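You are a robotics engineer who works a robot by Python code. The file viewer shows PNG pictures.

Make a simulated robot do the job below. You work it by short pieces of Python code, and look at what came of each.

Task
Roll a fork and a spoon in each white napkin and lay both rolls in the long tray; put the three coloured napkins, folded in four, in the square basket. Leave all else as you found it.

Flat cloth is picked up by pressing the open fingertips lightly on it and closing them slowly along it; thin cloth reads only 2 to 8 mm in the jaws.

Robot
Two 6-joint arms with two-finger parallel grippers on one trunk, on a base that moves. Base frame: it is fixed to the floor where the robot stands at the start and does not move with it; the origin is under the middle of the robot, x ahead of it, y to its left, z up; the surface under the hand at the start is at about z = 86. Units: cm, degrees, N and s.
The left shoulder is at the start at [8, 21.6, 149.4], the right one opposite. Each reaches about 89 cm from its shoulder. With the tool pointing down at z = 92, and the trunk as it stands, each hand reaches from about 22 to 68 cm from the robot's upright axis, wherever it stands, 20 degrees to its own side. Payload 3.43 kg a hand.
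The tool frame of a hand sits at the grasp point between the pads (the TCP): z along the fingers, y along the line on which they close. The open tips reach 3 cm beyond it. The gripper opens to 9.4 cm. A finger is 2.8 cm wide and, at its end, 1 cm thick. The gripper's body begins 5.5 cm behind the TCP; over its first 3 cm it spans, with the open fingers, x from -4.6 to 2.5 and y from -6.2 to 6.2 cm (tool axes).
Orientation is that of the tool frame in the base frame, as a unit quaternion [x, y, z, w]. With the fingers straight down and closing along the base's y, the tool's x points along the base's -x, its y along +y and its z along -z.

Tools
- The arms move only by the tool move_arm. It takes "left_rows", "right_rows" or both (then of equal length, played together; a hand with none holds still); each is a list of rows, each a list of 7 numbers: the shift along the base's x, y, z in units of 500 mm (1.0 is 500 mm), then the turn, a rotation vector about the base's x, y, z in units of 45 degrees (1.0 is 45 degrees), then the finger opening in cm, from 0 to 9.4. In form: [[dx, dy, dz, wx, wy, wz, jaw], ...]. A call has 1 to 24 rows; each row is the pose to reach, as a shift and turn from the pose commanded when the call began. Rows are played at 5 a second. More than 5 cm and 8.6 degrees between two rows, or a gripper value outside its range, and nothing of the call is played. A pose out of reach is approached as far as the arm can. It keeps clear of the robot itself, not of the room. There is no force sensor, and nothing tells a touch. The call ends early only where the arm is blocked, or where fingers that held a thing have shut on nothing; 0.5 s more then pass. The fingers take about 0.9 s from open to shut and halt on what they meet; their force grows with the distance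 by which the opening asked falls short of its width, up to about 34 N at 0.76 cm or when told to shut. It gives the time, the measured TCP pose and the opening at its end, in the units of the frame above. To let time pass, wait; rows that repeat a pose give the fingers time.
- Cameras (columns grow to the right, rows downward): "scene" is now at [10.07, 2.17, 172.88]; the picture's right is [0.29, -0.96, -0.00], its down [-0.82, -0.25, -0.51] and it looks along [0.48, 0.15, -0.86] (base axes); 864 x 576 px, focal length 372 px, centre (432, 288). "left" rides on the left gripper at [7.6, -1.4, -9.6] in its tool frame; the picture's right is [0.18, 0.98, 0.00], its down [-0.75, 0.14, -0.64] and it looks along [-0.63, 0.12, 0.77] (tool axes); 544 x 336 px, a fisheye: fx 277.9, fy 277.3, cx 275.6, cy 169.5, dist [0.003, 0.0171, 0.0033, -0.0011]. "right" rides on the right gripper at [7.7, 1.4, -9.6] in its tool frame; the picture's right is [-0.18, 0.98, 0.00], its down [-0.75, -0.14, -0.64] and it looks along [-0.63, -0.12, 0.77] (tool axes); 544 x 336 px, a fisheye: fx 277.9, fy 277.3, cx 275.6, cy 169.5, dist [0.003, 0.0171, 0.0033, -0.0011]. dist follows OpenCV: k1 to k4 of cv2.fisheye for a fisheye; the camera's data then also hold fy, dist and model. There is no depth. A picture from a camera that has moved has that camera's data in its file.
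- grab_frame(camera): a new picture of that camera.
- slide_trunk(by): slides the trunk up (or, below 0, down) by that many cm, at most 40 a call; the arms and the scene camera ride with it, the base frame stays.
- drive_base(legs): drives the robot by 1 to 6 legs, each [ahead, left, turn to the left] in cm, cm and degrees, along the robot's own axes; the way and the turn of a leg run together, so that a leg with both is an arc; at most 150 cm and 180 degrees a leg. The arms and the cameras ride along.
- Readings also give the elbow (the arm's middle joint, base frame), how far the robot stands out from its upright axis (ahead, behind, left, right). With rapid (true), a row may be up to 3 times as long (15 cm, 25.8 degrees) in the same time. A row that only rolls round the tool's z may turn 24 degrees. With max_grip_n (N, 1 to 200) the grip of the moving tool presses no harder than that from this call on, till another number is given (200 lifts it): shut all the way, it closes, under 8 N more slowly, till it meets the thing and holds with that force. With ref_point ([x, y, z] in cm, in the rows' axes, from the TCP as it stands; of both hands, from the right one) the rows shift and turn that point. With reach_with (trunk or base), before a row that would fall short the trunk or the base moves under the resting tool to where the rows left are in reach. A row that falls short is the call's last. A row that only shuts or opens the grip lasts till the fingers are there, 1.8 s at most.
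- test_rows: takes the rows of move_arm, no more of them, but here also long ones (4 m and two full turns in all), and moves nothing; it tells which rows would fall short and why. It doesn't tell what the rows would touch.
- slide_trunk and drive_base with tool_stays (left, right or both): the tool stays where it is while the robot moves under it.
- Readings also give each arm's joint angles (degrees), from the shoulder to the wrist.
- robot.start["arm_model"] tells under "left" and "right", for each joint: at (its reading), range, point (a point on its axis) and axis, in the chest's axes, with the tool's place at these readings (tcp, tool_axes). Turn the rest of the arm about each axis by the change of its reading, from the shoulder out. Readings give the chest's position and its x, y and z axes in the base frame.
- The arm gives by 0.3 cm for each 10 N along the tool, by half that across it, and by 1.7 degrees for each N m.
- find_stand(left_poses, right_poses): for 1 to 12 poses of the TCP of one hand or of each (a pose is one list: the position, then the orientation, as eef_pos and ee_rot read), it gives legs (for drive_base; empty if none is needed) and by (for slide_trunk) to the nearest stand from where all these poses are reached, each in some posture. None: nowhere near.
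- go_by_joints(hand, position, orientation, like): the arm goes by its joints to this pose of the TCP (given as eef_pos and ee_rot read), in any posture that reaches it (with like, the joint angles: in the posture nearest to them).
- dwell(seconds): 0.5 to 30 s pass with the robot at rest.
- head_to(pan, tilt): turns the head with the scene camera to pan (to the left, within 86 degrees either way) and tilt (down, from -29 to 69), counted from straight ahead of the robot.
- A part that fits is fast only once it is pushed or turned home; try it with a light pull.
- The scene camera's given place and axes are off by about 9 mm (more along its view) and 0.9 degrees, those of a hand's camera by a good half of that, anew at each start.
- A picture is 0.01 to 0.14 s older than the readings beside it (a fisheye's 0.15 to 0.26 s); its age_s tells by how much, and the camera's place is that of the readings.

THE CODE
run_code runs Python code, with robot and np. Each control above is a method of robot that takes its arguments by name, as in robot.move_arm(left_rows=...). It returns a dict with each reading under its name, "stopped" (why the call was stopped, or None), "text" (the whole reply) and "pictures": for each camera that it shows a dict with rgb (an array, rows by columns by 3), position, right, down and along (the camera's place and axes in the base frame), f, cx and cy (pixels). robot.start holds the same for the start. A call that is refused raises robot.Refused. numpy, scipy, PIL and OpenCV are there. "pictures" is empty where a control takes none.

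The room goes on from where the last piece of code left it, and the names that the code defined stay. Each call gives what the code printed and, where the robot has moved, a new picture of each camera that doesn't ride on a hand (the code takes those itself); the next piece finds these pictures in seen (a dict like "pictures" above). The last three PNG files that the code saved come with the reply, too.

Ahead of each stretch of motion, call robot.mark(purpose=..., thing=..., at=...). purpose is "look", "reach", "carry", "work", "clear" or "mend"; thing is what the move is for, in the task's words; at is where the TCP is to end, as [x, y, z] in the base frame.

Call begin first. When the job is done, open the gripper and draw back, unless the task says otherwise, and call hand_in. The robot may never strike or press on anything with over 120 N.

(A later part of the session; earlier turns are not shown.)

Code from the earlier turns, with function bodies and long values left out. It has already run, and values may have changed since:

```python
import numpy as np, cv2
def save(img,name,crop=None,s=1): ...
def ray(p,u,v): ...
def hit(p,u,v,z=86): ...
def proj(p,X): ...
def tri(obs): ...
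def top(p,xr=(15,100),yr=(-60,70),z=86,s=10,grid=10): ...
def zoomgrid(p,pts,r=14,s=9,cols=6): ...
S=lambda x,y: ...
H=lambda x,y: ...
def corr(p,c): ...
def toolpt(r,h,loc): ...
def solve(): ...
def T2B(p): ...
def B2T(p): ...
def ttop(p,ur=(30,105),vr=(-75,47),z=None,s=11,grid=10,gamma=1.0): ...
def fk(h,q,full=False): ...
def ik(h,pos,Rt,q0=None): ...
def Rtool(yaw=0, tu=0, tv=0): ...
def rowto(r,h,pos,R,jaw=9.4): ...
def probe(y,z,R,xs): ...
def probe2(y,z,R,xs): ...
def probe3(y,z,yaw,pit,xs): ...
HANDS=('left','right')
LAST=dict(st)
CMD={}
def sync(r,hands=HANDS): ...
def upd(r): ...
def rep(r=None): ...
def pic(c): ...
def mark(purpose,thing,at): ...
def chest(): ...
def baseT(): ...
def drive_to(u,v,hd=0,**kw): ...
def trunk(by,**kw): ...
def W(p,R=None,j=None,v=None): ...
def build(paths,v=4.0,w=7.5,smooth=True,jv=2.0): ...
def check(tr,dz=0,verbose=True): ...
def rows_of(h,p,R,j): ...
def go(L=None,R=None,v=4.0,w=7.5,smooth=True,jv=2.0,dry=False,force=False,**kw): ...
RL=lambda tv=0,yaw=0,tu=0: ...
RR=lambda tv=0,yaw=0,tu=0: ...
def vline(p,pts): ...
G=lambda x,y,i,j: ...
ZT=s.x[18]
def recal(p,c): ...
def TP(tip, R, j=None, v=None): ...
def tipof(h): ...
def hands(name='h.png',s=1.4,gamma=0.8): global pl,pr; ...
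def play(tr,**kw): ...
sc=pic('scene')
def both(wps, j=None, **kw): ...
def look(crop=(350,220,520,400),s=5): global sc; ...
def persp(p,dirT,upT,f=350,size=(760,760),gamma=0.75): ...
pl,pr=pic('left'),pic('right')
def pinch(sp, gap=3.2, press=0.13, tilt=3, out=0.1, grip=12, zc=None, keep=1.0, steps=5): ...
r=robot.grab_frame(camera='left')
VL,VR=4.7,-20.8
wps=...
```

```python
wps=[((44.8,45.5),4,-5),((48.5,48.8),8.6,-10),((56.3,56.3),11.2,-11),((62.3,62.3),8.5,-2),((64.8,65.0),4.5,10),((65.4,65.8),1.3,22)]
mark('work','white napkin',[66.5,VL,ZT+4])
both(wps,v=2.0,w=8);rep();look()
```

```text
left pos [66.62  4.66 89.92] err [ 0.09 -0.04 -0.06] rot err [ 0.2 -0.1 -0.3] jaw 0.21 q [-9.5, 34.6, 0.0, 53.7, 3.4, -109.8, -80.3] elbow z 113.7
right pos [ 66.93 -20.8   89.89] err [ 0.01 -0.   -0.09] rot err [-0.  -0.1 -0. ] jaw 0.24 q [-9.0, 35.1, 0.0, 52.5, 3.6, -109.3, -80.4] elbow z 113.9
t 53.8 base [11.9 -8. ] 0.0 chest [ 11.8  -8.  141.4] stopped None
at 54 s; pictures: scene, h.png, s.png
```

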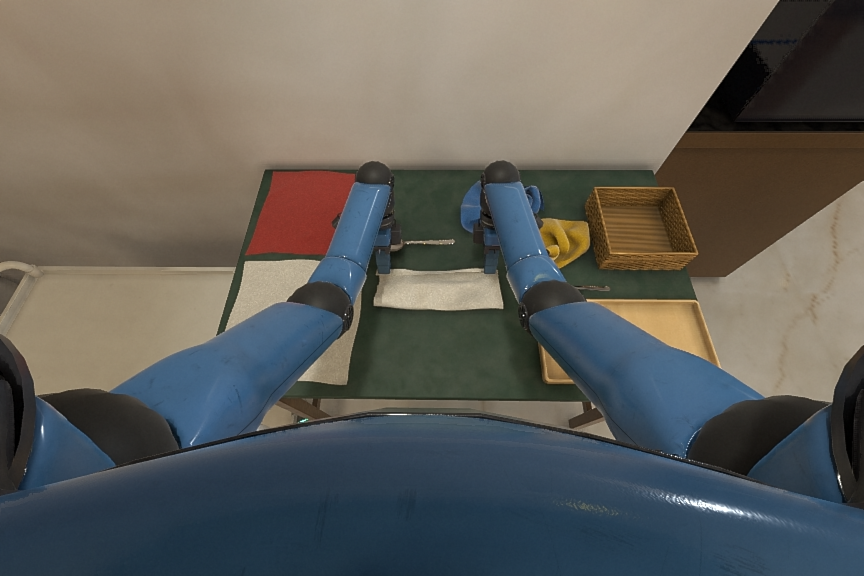

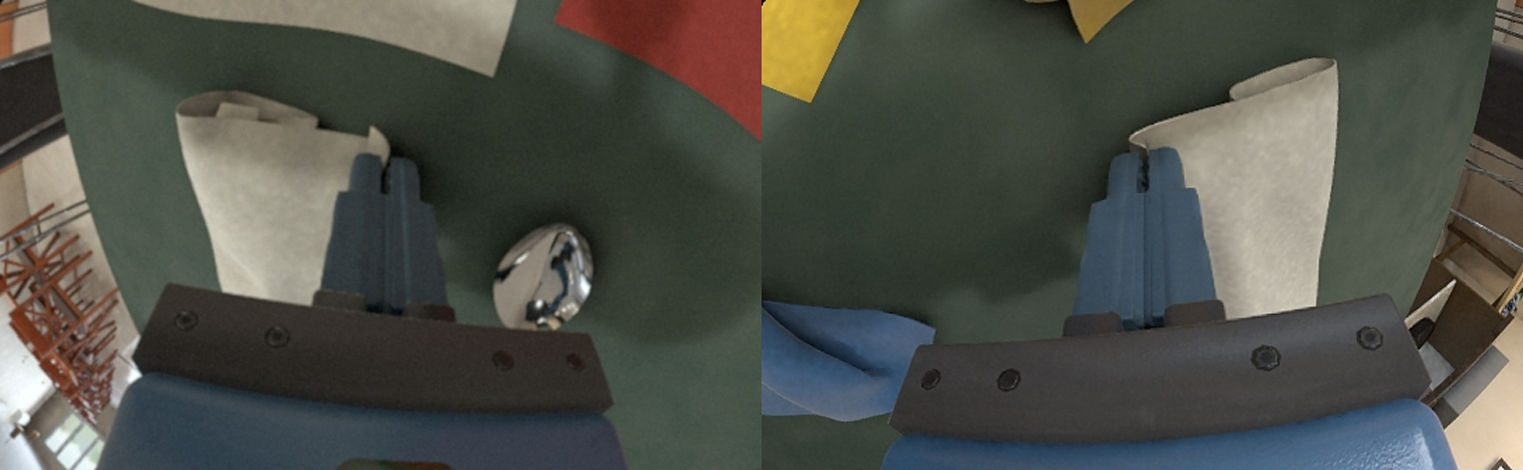

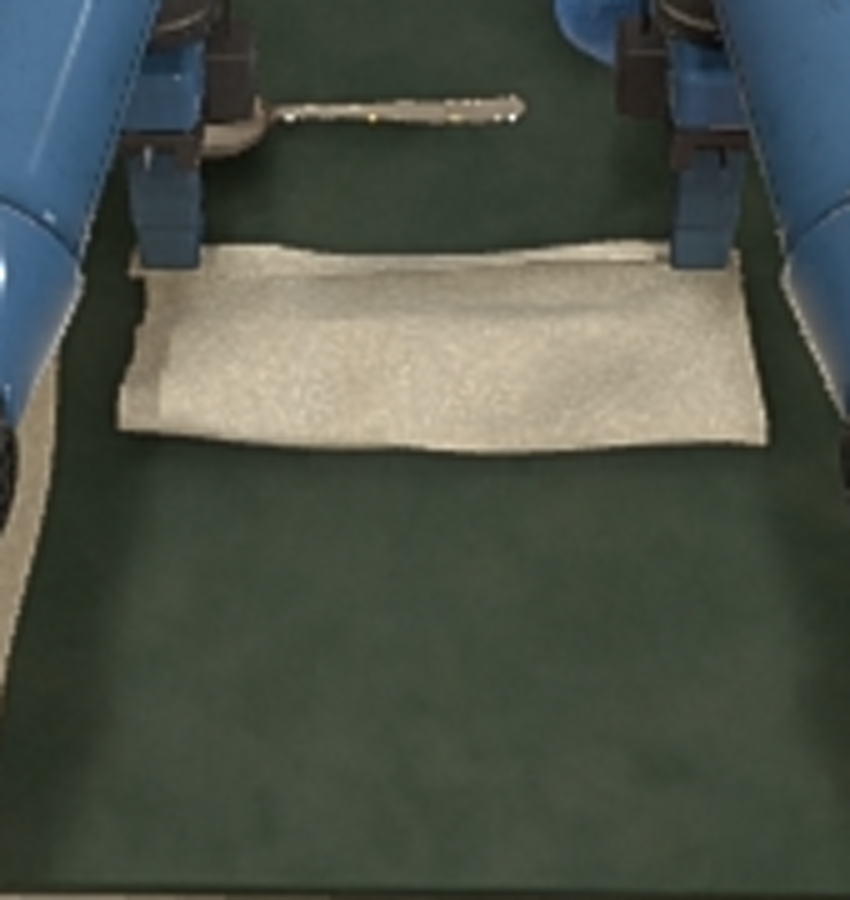

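```python
mark('work','white napkin',[68.3,VL,ZT+3.6])
both([((67.2,67.8),1.0,10),((68.2,68.9),0.65,0)],v=1.2,w=8)
hands('h0.png')
both([((68.2,68.9),0.65,0,1.8)],jv=10)
mark('clear','white napkin',[68,VL,ZT+9])
both([((69.7,70.6),0.5,0,1.8,0.8),((70.1,71.2),2.5,0,1.8,1.5),((66,66),6,0,4,3)]);rep();look()
```

```text
left pos [66.05  4.69 94.87] err [ 0.05 -0.01 -0.03] rot err [ 0.2 -0.  -0.2] jaw 4.02 q [-11.0, 19.9, 0.0, 89.1, -0.2, -109.0, -79.3] elbow z 108.6
right pos [ 65.98 -20.79  94.85] err [-0.02  0.01 -0.05] rot err [0.1 0.2 0.1] jaw 4.05 q [-10.6, 19.8, 0.0, 89.3, 0.1, -109.1, -79.3] elbow z 108.6
t 58.3 base [11.9 -8. ] 0.0 chest [ 11.9  -8.  141.4] stopped None
at 58 s; pictures: scene, h0.png, h.png, s.png
```

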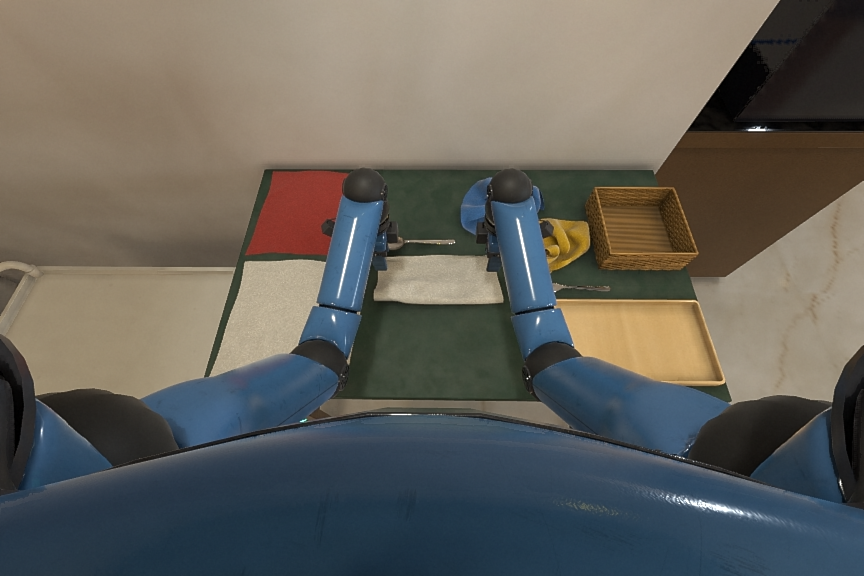

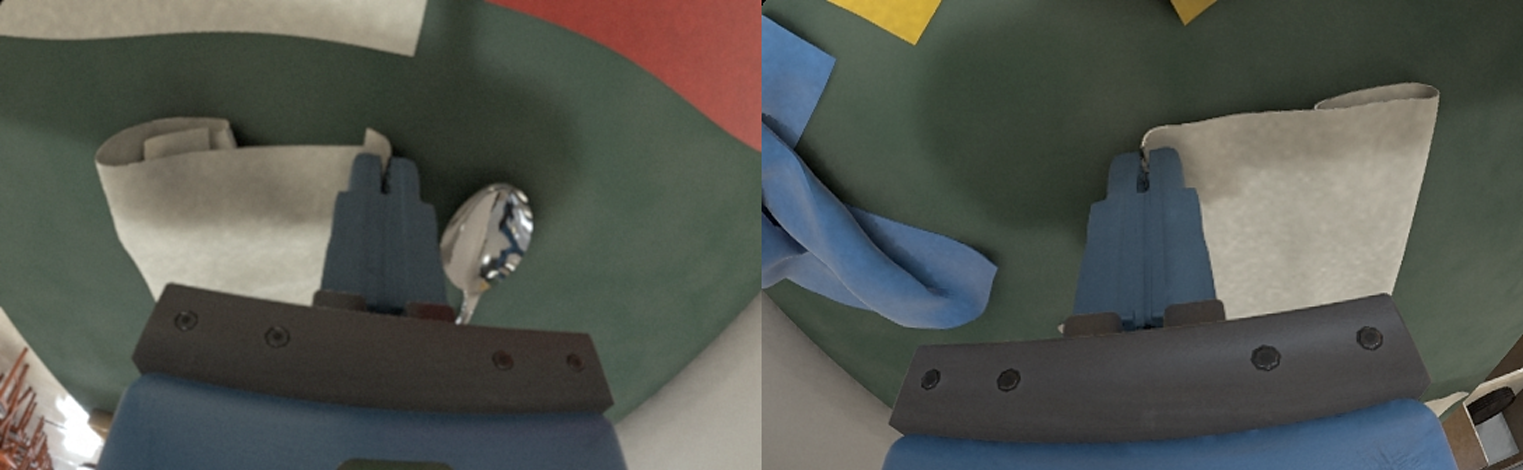

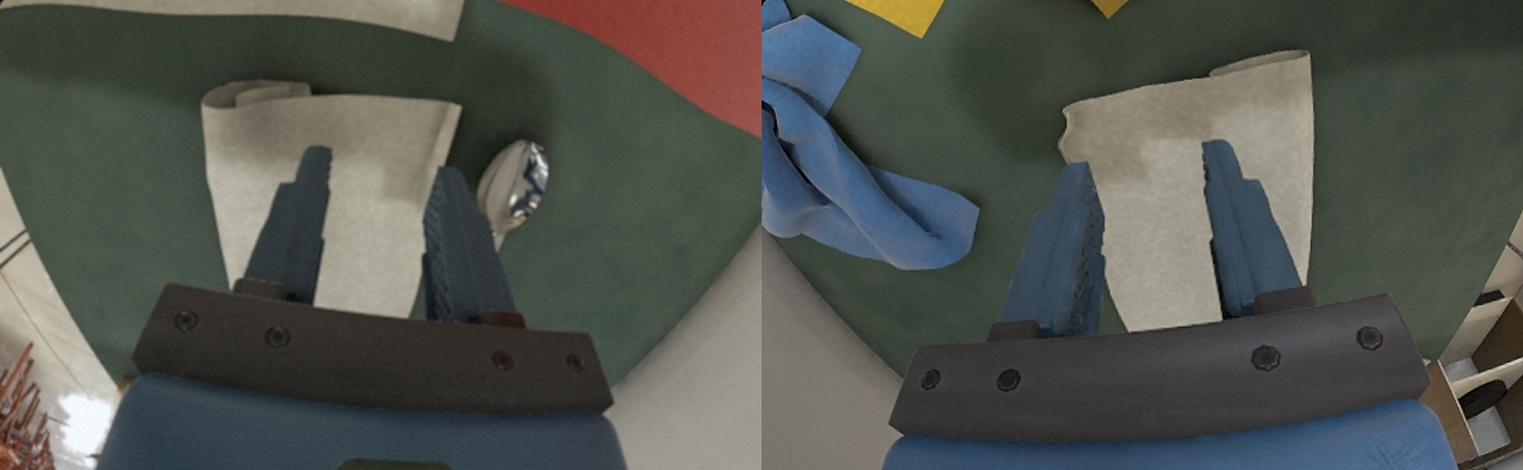

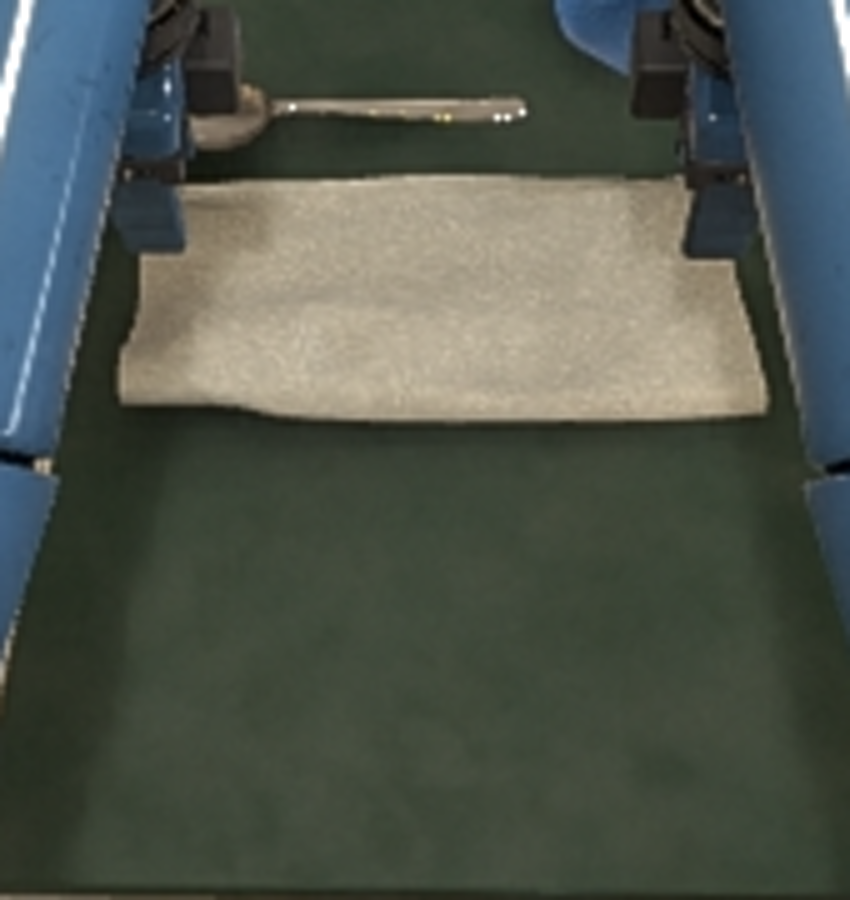

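```python
save(np.hstack([ttop(pl,(52,76),(-8,13),s=24,grid=2,z=ZT+0.6),ttop(sc,(52,76),(-18,2),s=24,grid=2,z=ZT+0.6),ttop(pr,(52,76),(-27,-7),s=24,grid=2,z=ZT+0.6)]),'t.png')
VL,VR=-1.5,-14.5
mark('reach','roll',[60,VL,ZT+3.3])
both([(60.6,4.5,0,7.8,2.5),(60.0,2.0,0,7.8,1.5),(59.9,0.32,0,7.8,0.8)]);rep();look()
```

```text
left pos [59.91 -1.49 89.23] err [0.01 0.01 0.01] rot err [-0.2  0.1 -0.2] jaw 7.77 q [-20.5, 11.9, 0.0, 90.2, 0.2, -102.1, -69.6] elbow z 106.7
right pos [ 59.8  -14.48  89.2 ] err [-0.1   0.02 -0.02] rot err [0.  0.2 0.1] jaw 7.83 q [-20.6, 11.7, 0.0, 90.4, 0.0, -102.3, -69.5] elbow z 106.7
t 60.3 base [11.9 -8. ] 0.0 chest [ 11.8  -8.  141.4] stopped None
at 60 s; pictures: scene, t.png, h.png, s.png
```

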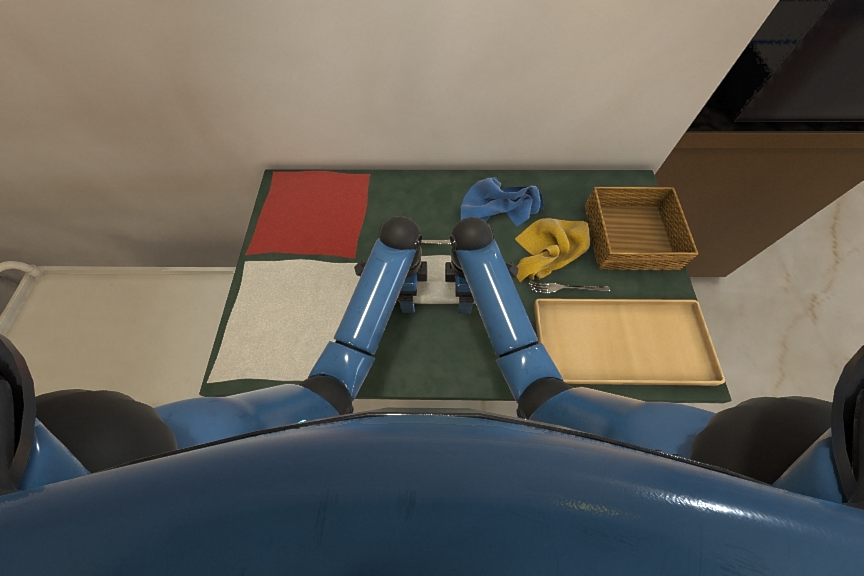

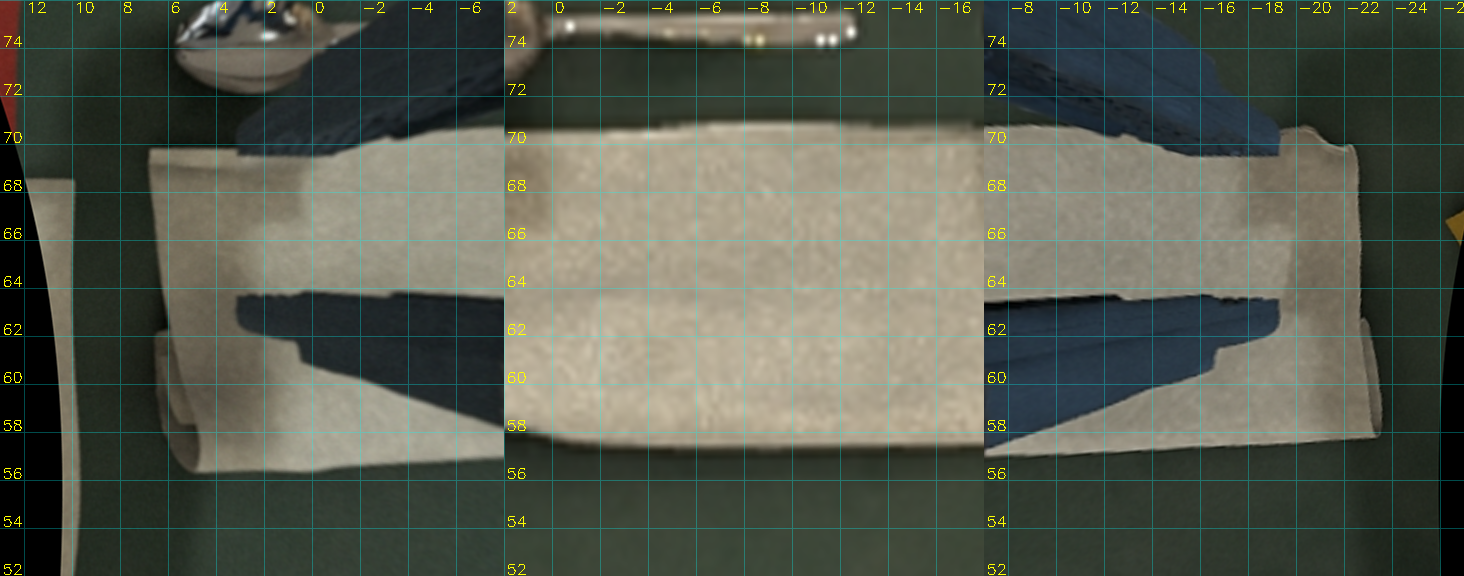

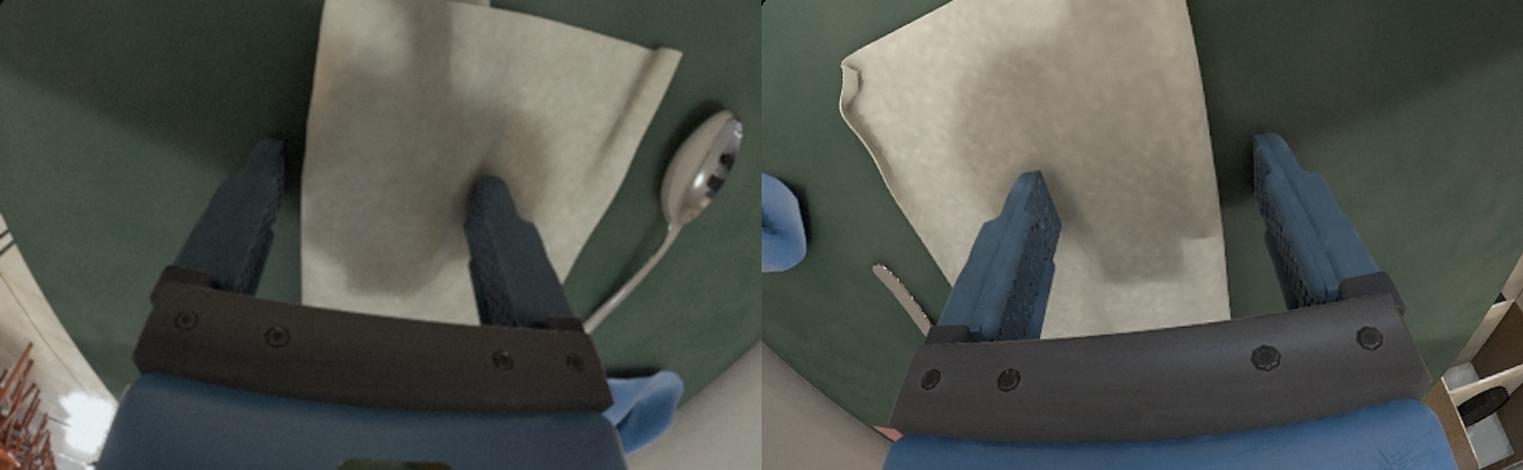

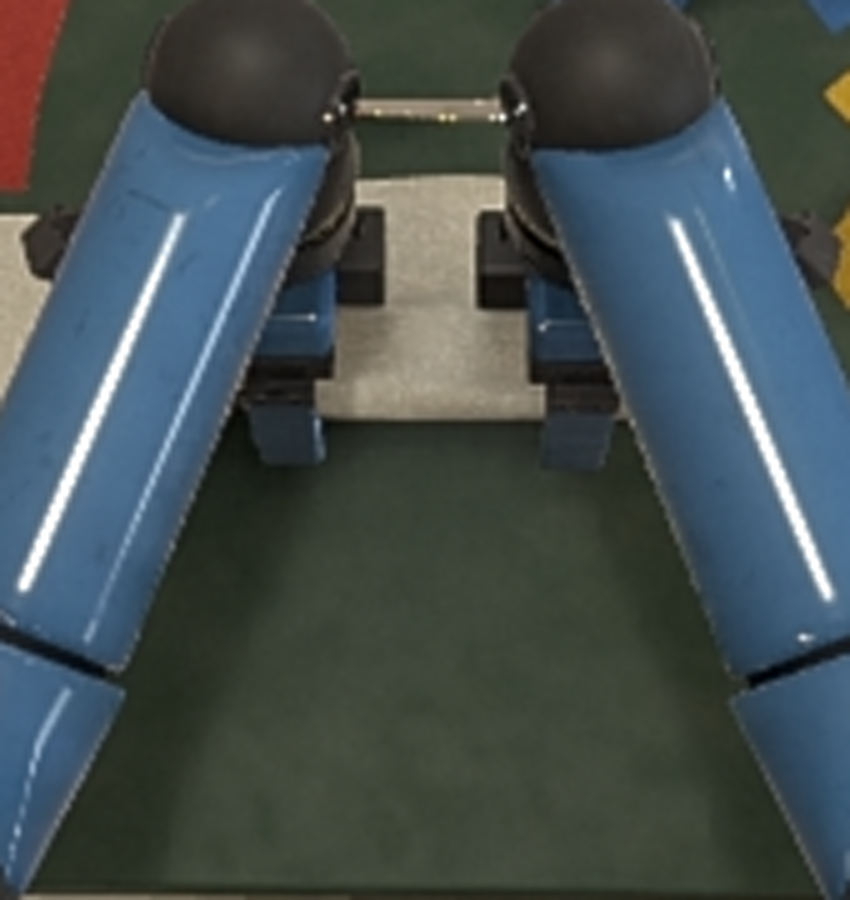

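```python
def settle(hs=HANDS,n=8,tol=0.06):
    for k in range(n):
        a=[LAST[h+'_opening'] for h in hs];upd(robot.dwell(seconds=0.5));b=[LAST[h+'_opening'] for h in hs];print(b,end=' ')
        if np.abs(np.array(a)-b).max()<tol: break
    print()
mark('work','roll',[60,VL,ZT+3.3])
go([W(None,None,0)],[W(None,None,0)],jv=10,max_grip_n=8);print(LAST['left_opening'],LAST['right_opening'],LAST['time'])
settle();rep();look()
```

```text
2.58 0.81 66.1
[1.98, 0.81] [1.95, 0.81] 
left pos [59.94 -1.5  89.35] err [ 0.04 -0.    0.13] rot err [-0.2 -0.1 -0. ] jaw 1.95 q [-20.5, 11.9, 0.0, 90.4, 0.2, -102.2, -69.5] elbow z 106.7
right pos [ 59.72 -14.45  89.27] err [-0.18  0.05  0.05] rot err [0.  0.2 0.4] jaw 0.81 q [-20.6, 11.7, 0.0, 90.6, 0.1, -102.4, -69.8] elbow z 106.7
t 67.2 base [11.9 -8. ] 0.0 chest [ 11.7  -8.  141.4] stopped None
at 68 s; pictures: scene, h.png, s.png
```

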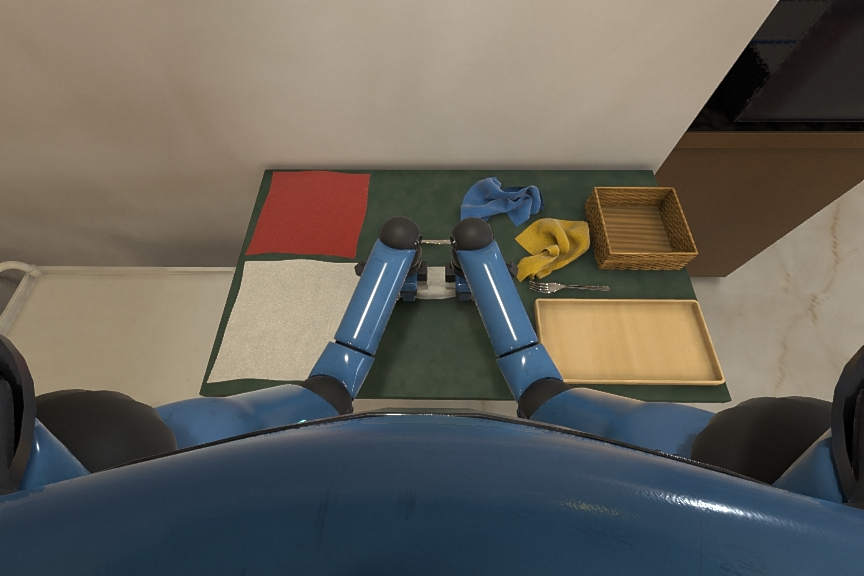

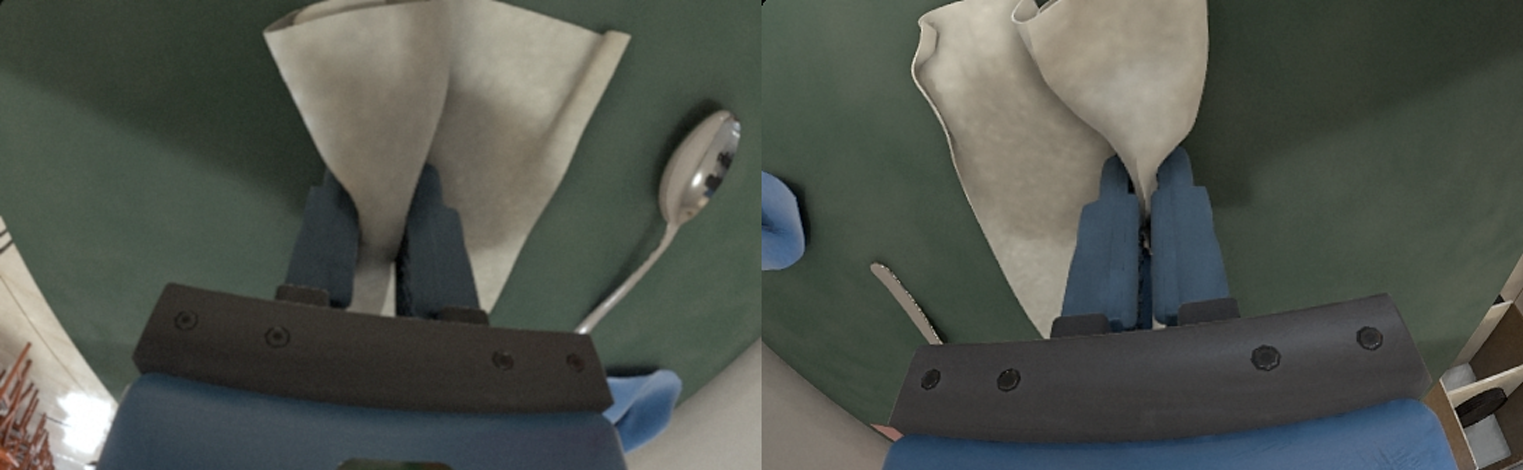

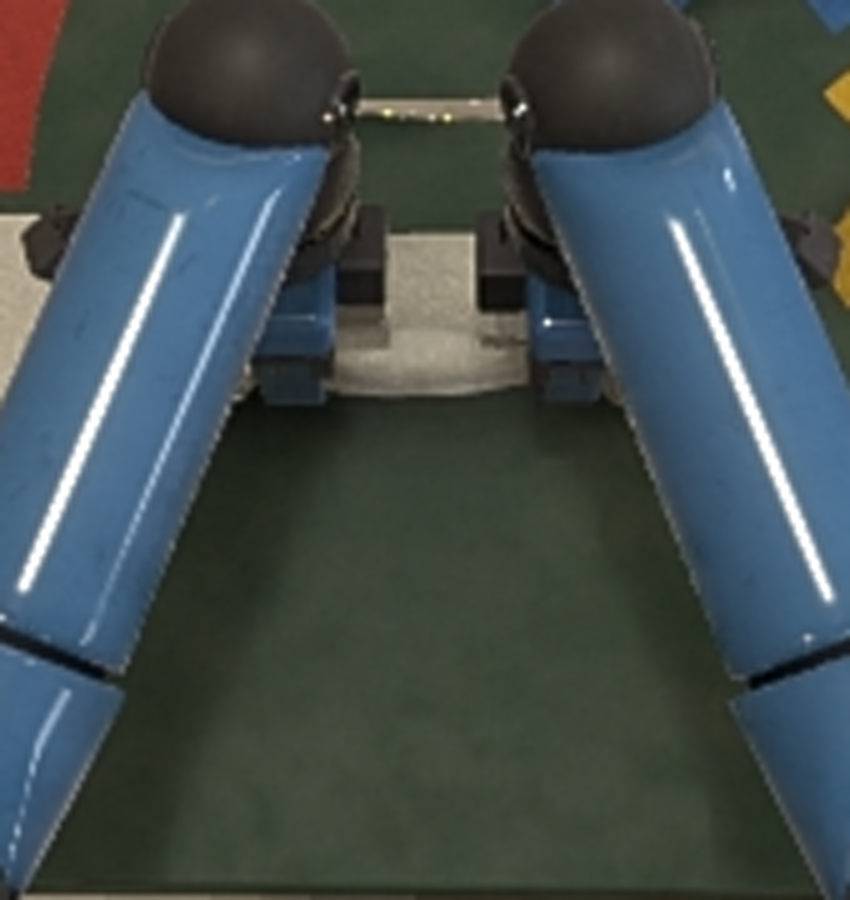

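```python
for dv in (20,26):
    VL,VR=-43.2+dv,-56.2+dv
    print(dv);both([(50,11,-14),(49.5,7.5,-20),(53,5,-35),(55.5,2.2,-47),(50,7,-47)],v=4,w=8,dry=True)
VL,VR=-1.5,-14.5
mark('carry','roll',[50,VL,ZT+14])
both([(60,4,-2),(58,9,-10),(52,11,-14)],v=2.2);rep();look()
```

```text
20
left rows 13 ik err 0.0 at 10 qmin [ -70.    6.    0.   84.  -44. -112.  -65.] qmax [-25.  19.   0. 101.  -0. -74. -22.] elbow z 105.7
right rows 13 ik err 0.05 at 4 qmin [ -17.  -34.    0.   99.   -1. -115. -124.] qmax [ 27.   9.   0. 135.  24. -50. -73.] elbow z 105.0
left hand would fall short: row 8, 9, 10, 11, 12, 13 (row 8: the arm would meet the robot's body; short by 3.6 cm and 6.0 degrees; no clear posture reaches the last pose from here; it does with the base 0.0 cm ahead and -20.0 to the left; with reach_with the robot looks for a place from which the rows are in reach)
right hand would fall short: row 12, 13 (row 12: the arm would meet the robot's body; short by 2.7 cm and 1.0 degrees; no clear posture reaches the last pose from here; it does with the base -10.0 cm ahead and 0.0 to the left; it does with the tool turned by [-10.0, -3.0, -11.0] degrees about the base axes; with reach_with the robot looks for a place from which the rows are in reach)
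26
left rows 12 ik err 0.0 at 4 qmin [ -67.   -3.    0.   95.  -43. -113.  -65.] qmax [-25.  12.   0. 111.  -1. -72. -26.] elbow z 105.0
right rows 12 ik err 0.03 at 3 qmin [ -18.  -37.    0.  100.   -1. -115.  -94.] qmax [  3.   8.   0. 136.   3. -45. -72.] elbow z 105.0
left hand would fall short: row 9, 10, 11, 12 (row 9: the arm would meet the robot's body; short by 2.0 cm and 6.0 degrees; no clear posture reaches the last pose from here; it does with the base -7.1 cm ahead and -7.1 to the left; it does with the tool turned by [-20.0, -5.0, -22.0] degrees about the base axes; with reach_with the robot looks for a place from which the rows are in reach)
left pos [51.14 -1.49 99.94] err [-0.13  0.01  0.13] rot err [-0.  -0.   0.1] jaw 1.8 q [-29.6, -2.4, 0.0, 126.5, -7.3, -111.8, -63.9] elbow z 105.1
right pos [ 51.01 -14.5   99.81] err [-0.26  0.   -0.  ] rot err [-0.3  0.3  0.6] jaw 0.81 q [-29.6, -2.5, 0.0, 126.5, -7.4, -112.0, -64.4] elbow z 105.1
t 73.2 base [11.9 -8. ] 0.0 chest [ 11.6  -8.  141.4] stopped None
at 74 s; pictures: scene, h.png, s.png
```

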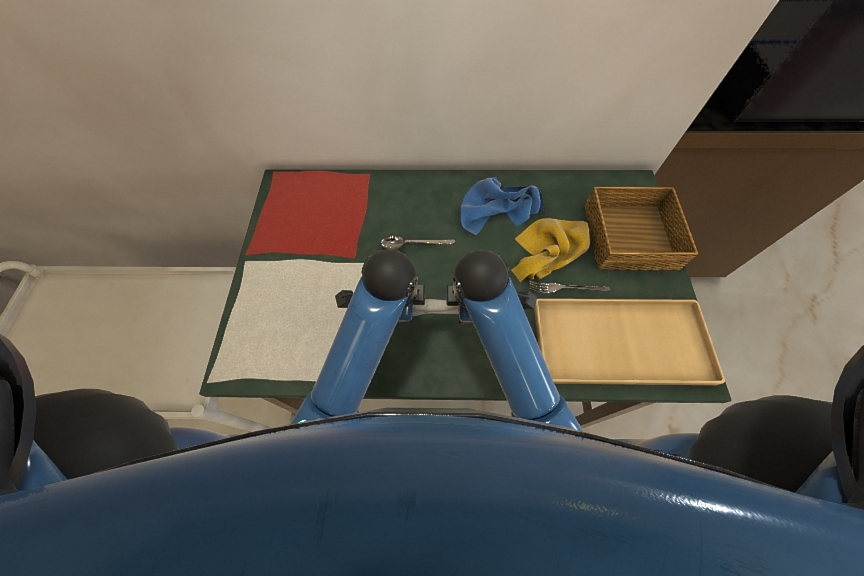

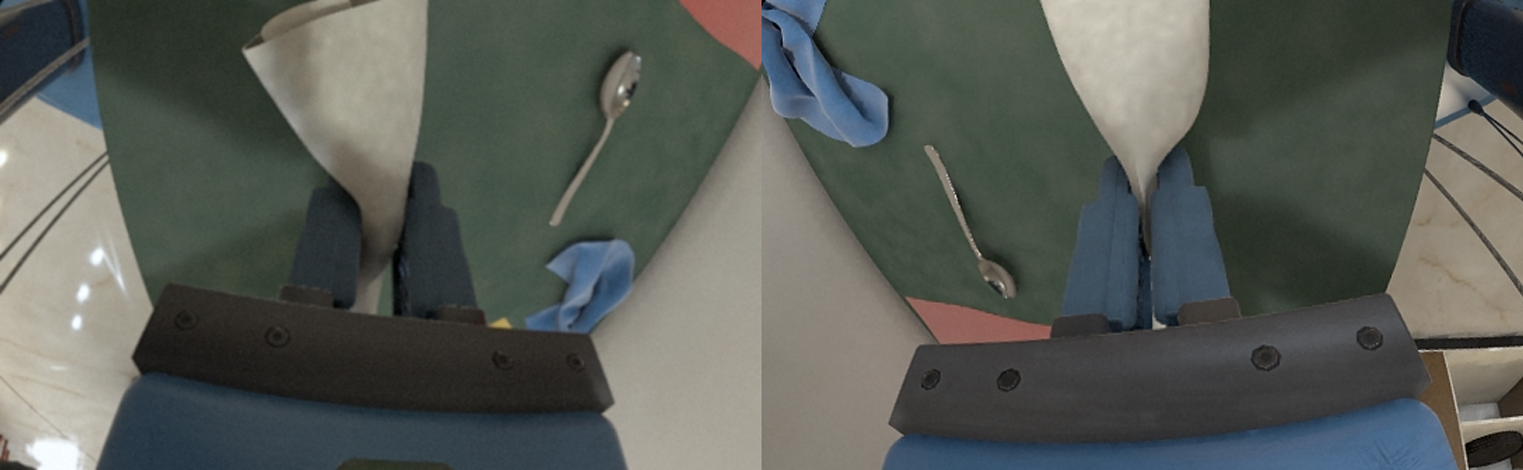

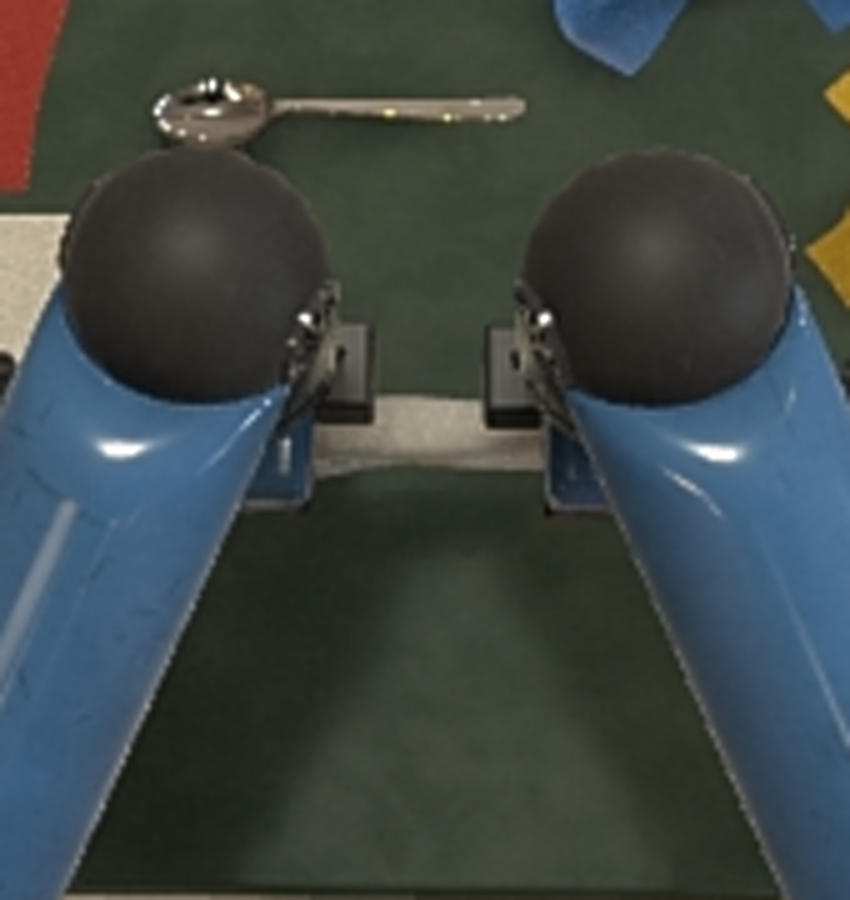

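```python
rep()
for du,dv in ((6,32),(8,36),(6,41.7)):
    VL,VR=-43.2+dv,-56.2+dv
    print(du,dv);both([(50+du,11,-14),(49.5+du,7.5,-20),(53+du,5,-35),(55.5+du,2.2,-47),(50+du,7,-47)],v=4,w=8,dry=True)
VL,VR=-1.5,-14.5
```

```text
left pos [51.14 -1.49 99.94] err [-0.13  0.01  0.13] rot err [-0.  -0.   0.1] jaw 1.8 q [-29.6, -2.4, 0.0, 126.5, -7.3, -111.8, -63.9] elbow z 105.1
right pos [ 51.01 -14.5   99.81] err [-0.26  0.   -0.  ] rot err [-0.3  0.3  0.6] jaw 0.81 q [-29.6, -2.5, 0.0, 126.5, -7.4, -112.0, -64.4] elbow z 105.1
t 73.2 base [11.9 -8. ] 0.0 chest [ 11.6  -8.  141.4] stopped None
6 32
left rows 9 ik err 0.0 at 6 qmin [ -52.   -6.    0.   96.  -37. -111.  -61.] qmax [-33.   9.   0. 121.  -8. -64. -37.] elbow z 105.0
right rows 9 ik err 0.0 at 8 qmin [ -22.  -25.    0.  111.  -14. -111.  -81.] qmax [-10.  -2.   0. 126.  -3. -50. -70.] elbow z 105.0
every row is in reach
8 36
left rows 9 ik err 0.0 at 6 qmin [ -44.   -9.    0.   98.  -33. -111.  -63.] qmax [-31.   8.   0. 120.  -8. -59. -43.] elbow z 105.0
right rows 9 ik err 0.0 at 8 qmin [ -24.  -20.    0.  106.  -20. -111.  -75.] qmax [-17.   2.   0. 124.  -4. -51. -63.] elbow z 105.0
every row is in reach
6 41.7
left rows 8 ik err 0.0 at 7 qmin [ -38.  -18.    0.  106.  -30. -111.  -67.] qmax [-27.   2.   0. 121.  -7. -56. -48.] elbow z 105.0
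right rows 8 ik err 0.0 at 7 qmin [ -38.  -18.    0.  106.  -30. -111.  -67.] qmax [-26.   2.   0. 121.  -7. -56. -48.] elbow z 105.0
every row is in reach
at 78 s; pictures: scene
```

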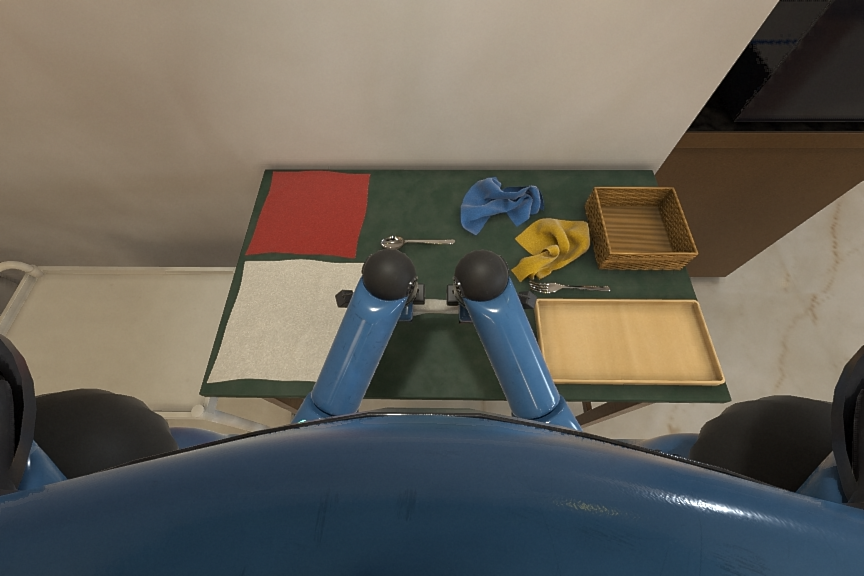

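```python
mark('carry','roll',[49,-42.4,ZT+14])
drive_to(6,-40,0);rep()
VL,VR=-42.4,-55.4
both([(49.5,10,-15)],v=3);rep();look((380,200,640,400),4)
save(np.hstack([ttop(pl,(36,66),(-48,-27),s=22,grid=2,z=ZT+2),ttop(sc,(36,66),(-70,-27),s=22,grid=2,z=ZT+2)]),'t.png')
```

```text
left pos [ 45.58 -33.    99.84] err [0. 0. 0.] rot err [0. 0. 0.] jaw 1.74 q [-29.6, -2.4, 0.0, 126.5, -7.3, -111.7, -63.9] elbow z 105.1
right pos [ 45.43 -45.99  99.83] err [0. 0. 0.] rot err [0. 0. 0.] jaw 0.81 q [-29.6, -2.5, 0.0, 126.6, -7.4, -112.0, -64.1] elbow z 105.1
t 89.0 base [  6.1 -39.3] 0.0 chest [  6.1 -39.4 141.4] stopped None
left pos [ 48.82 -42.61  98.78] err [ 0.09 -0.21 -0.02] rot err [ 0.3 -0.1 -0.1] jaw 1.74 q [-40.1, 8.3, 0.0, 111.4, -10.3, -107.9, -54.1] elbow z 106.1
right pos [ 48.76 -55.61  98.74] err [ 0.04 -0.21 -0.06] rot err [0.1 0.6 0.3] jaw 0.81 q [-10.5, -4.0, 0.0, 125.9, -2.5, -107.7, -81.1] elbow z 105.0
t 90.4 base [  6.1 -39.3] 0.0 chest [  6.2 -39.5 141.4] stopped None
at 91 s; pictures: scene, h.png, s.png, t.png
```

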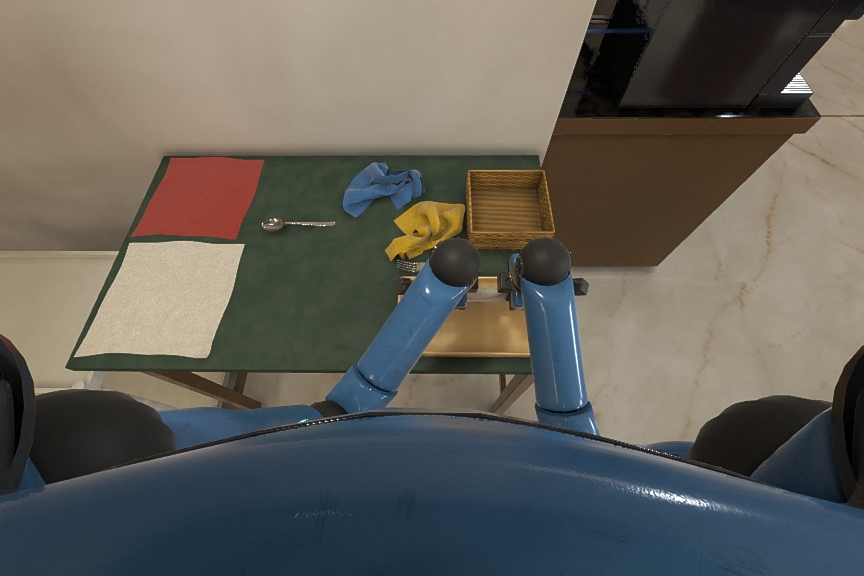

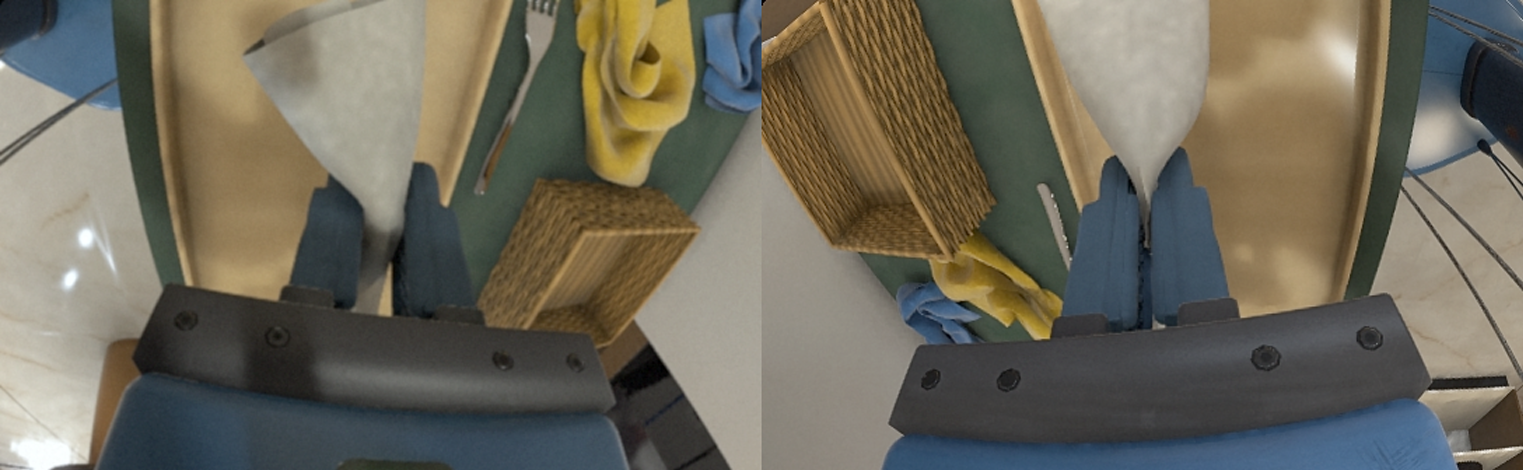

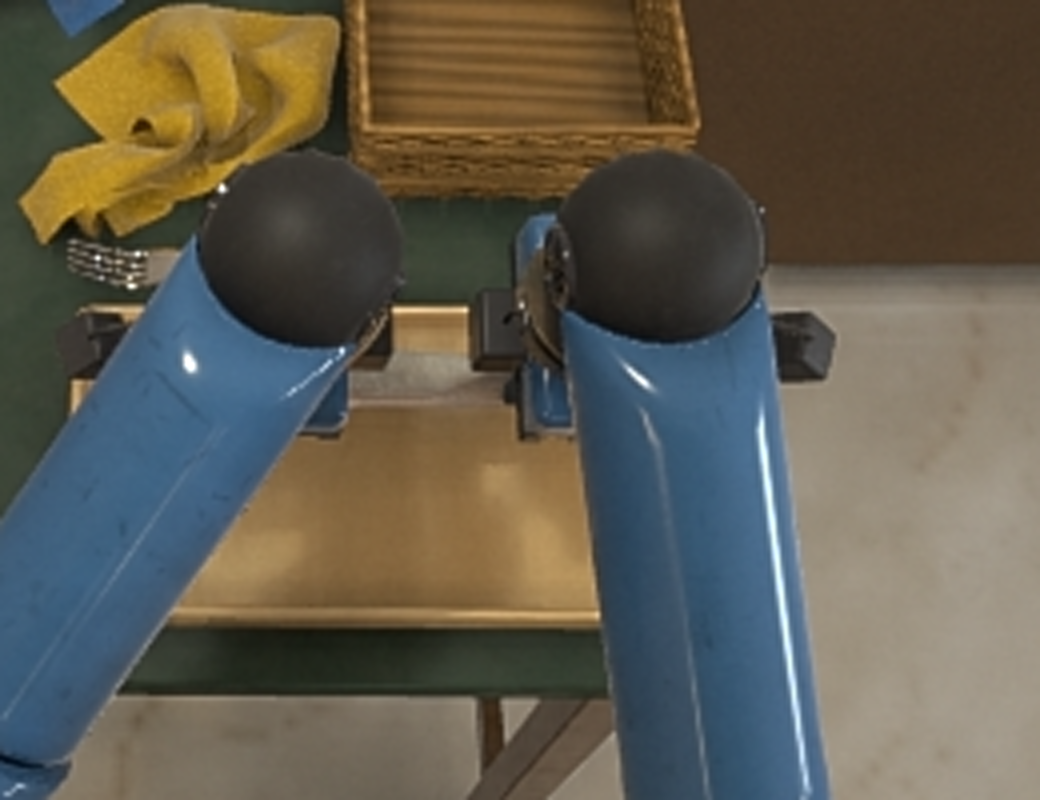

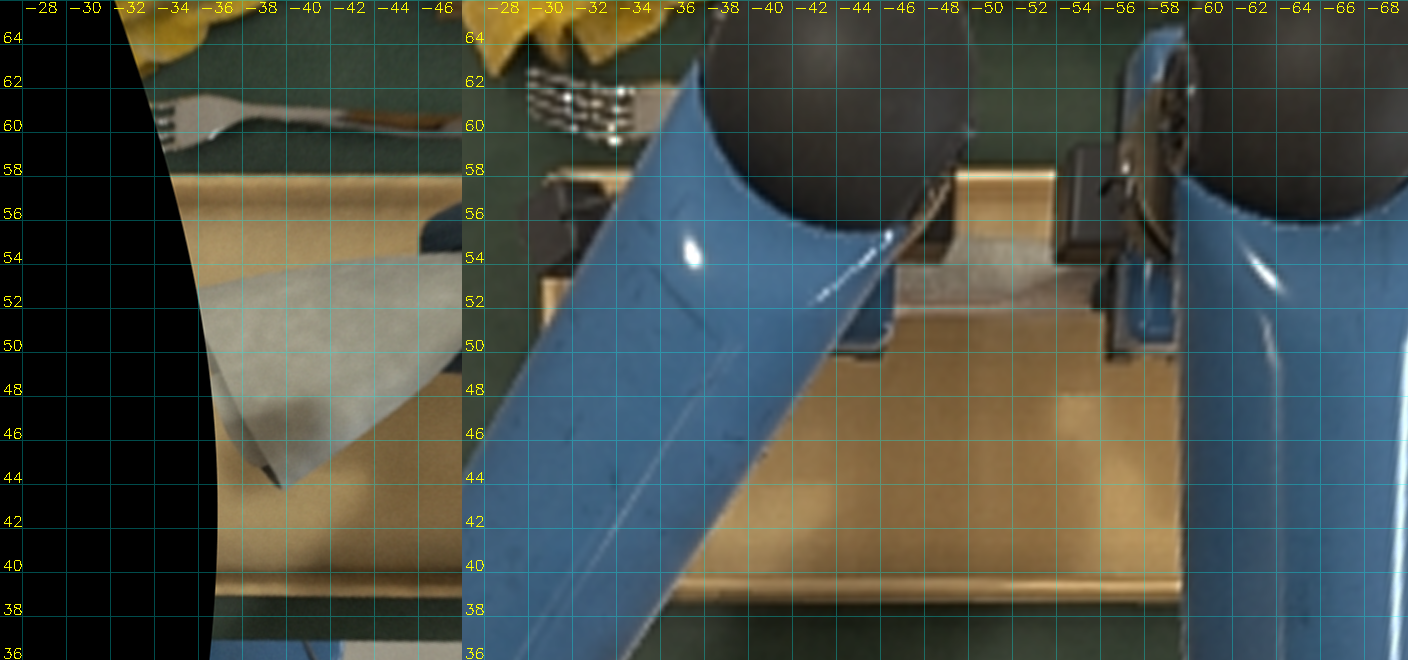

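```python
def rebias(hs=HANDS):
    for h in hs: CMD[h][0]=CMD[h][0]+np.r_[(B2T(LAST[h+'_eef_pos'])-CMD[h][0])[:2],0]
rebias()
mark('carry','roll',[53,VL,ZT+4.8])
both([(48.0,7.8,-19),(51.5,5.4,-30),(54,(3.6,3.4),-41),(55.2,(2.75,2.5),-47)],v=1.5,w=10);rep();look((380,200,640,400),4)
```

```text
left pos [ 52.9  -42.28  90.66] err [-0.1   0.12 -0.04] rot err [ 0.2 -0.3 -0.1] jaw 1.77 q [-45.8, -2.6, 0.0, 98.4, -36.1, -64.0, -37.4] elbow z 105.0
right pos [ 52.96 -55.23  90.34] err [-0.05  0.17 -0.11] rot err [-0.4  0.3  0.3] jaw 0.75 q [-13.7, -17.4, 0.0, 111.7, -13.0, -49.1, -72.6] elbow z 105.7
t 93.8 base [  6.1 -39.3] 0.0 chest [  6.1 -39.4 141.4] stopped None
at 95 s; pictures: scene, h.png, s.png
```

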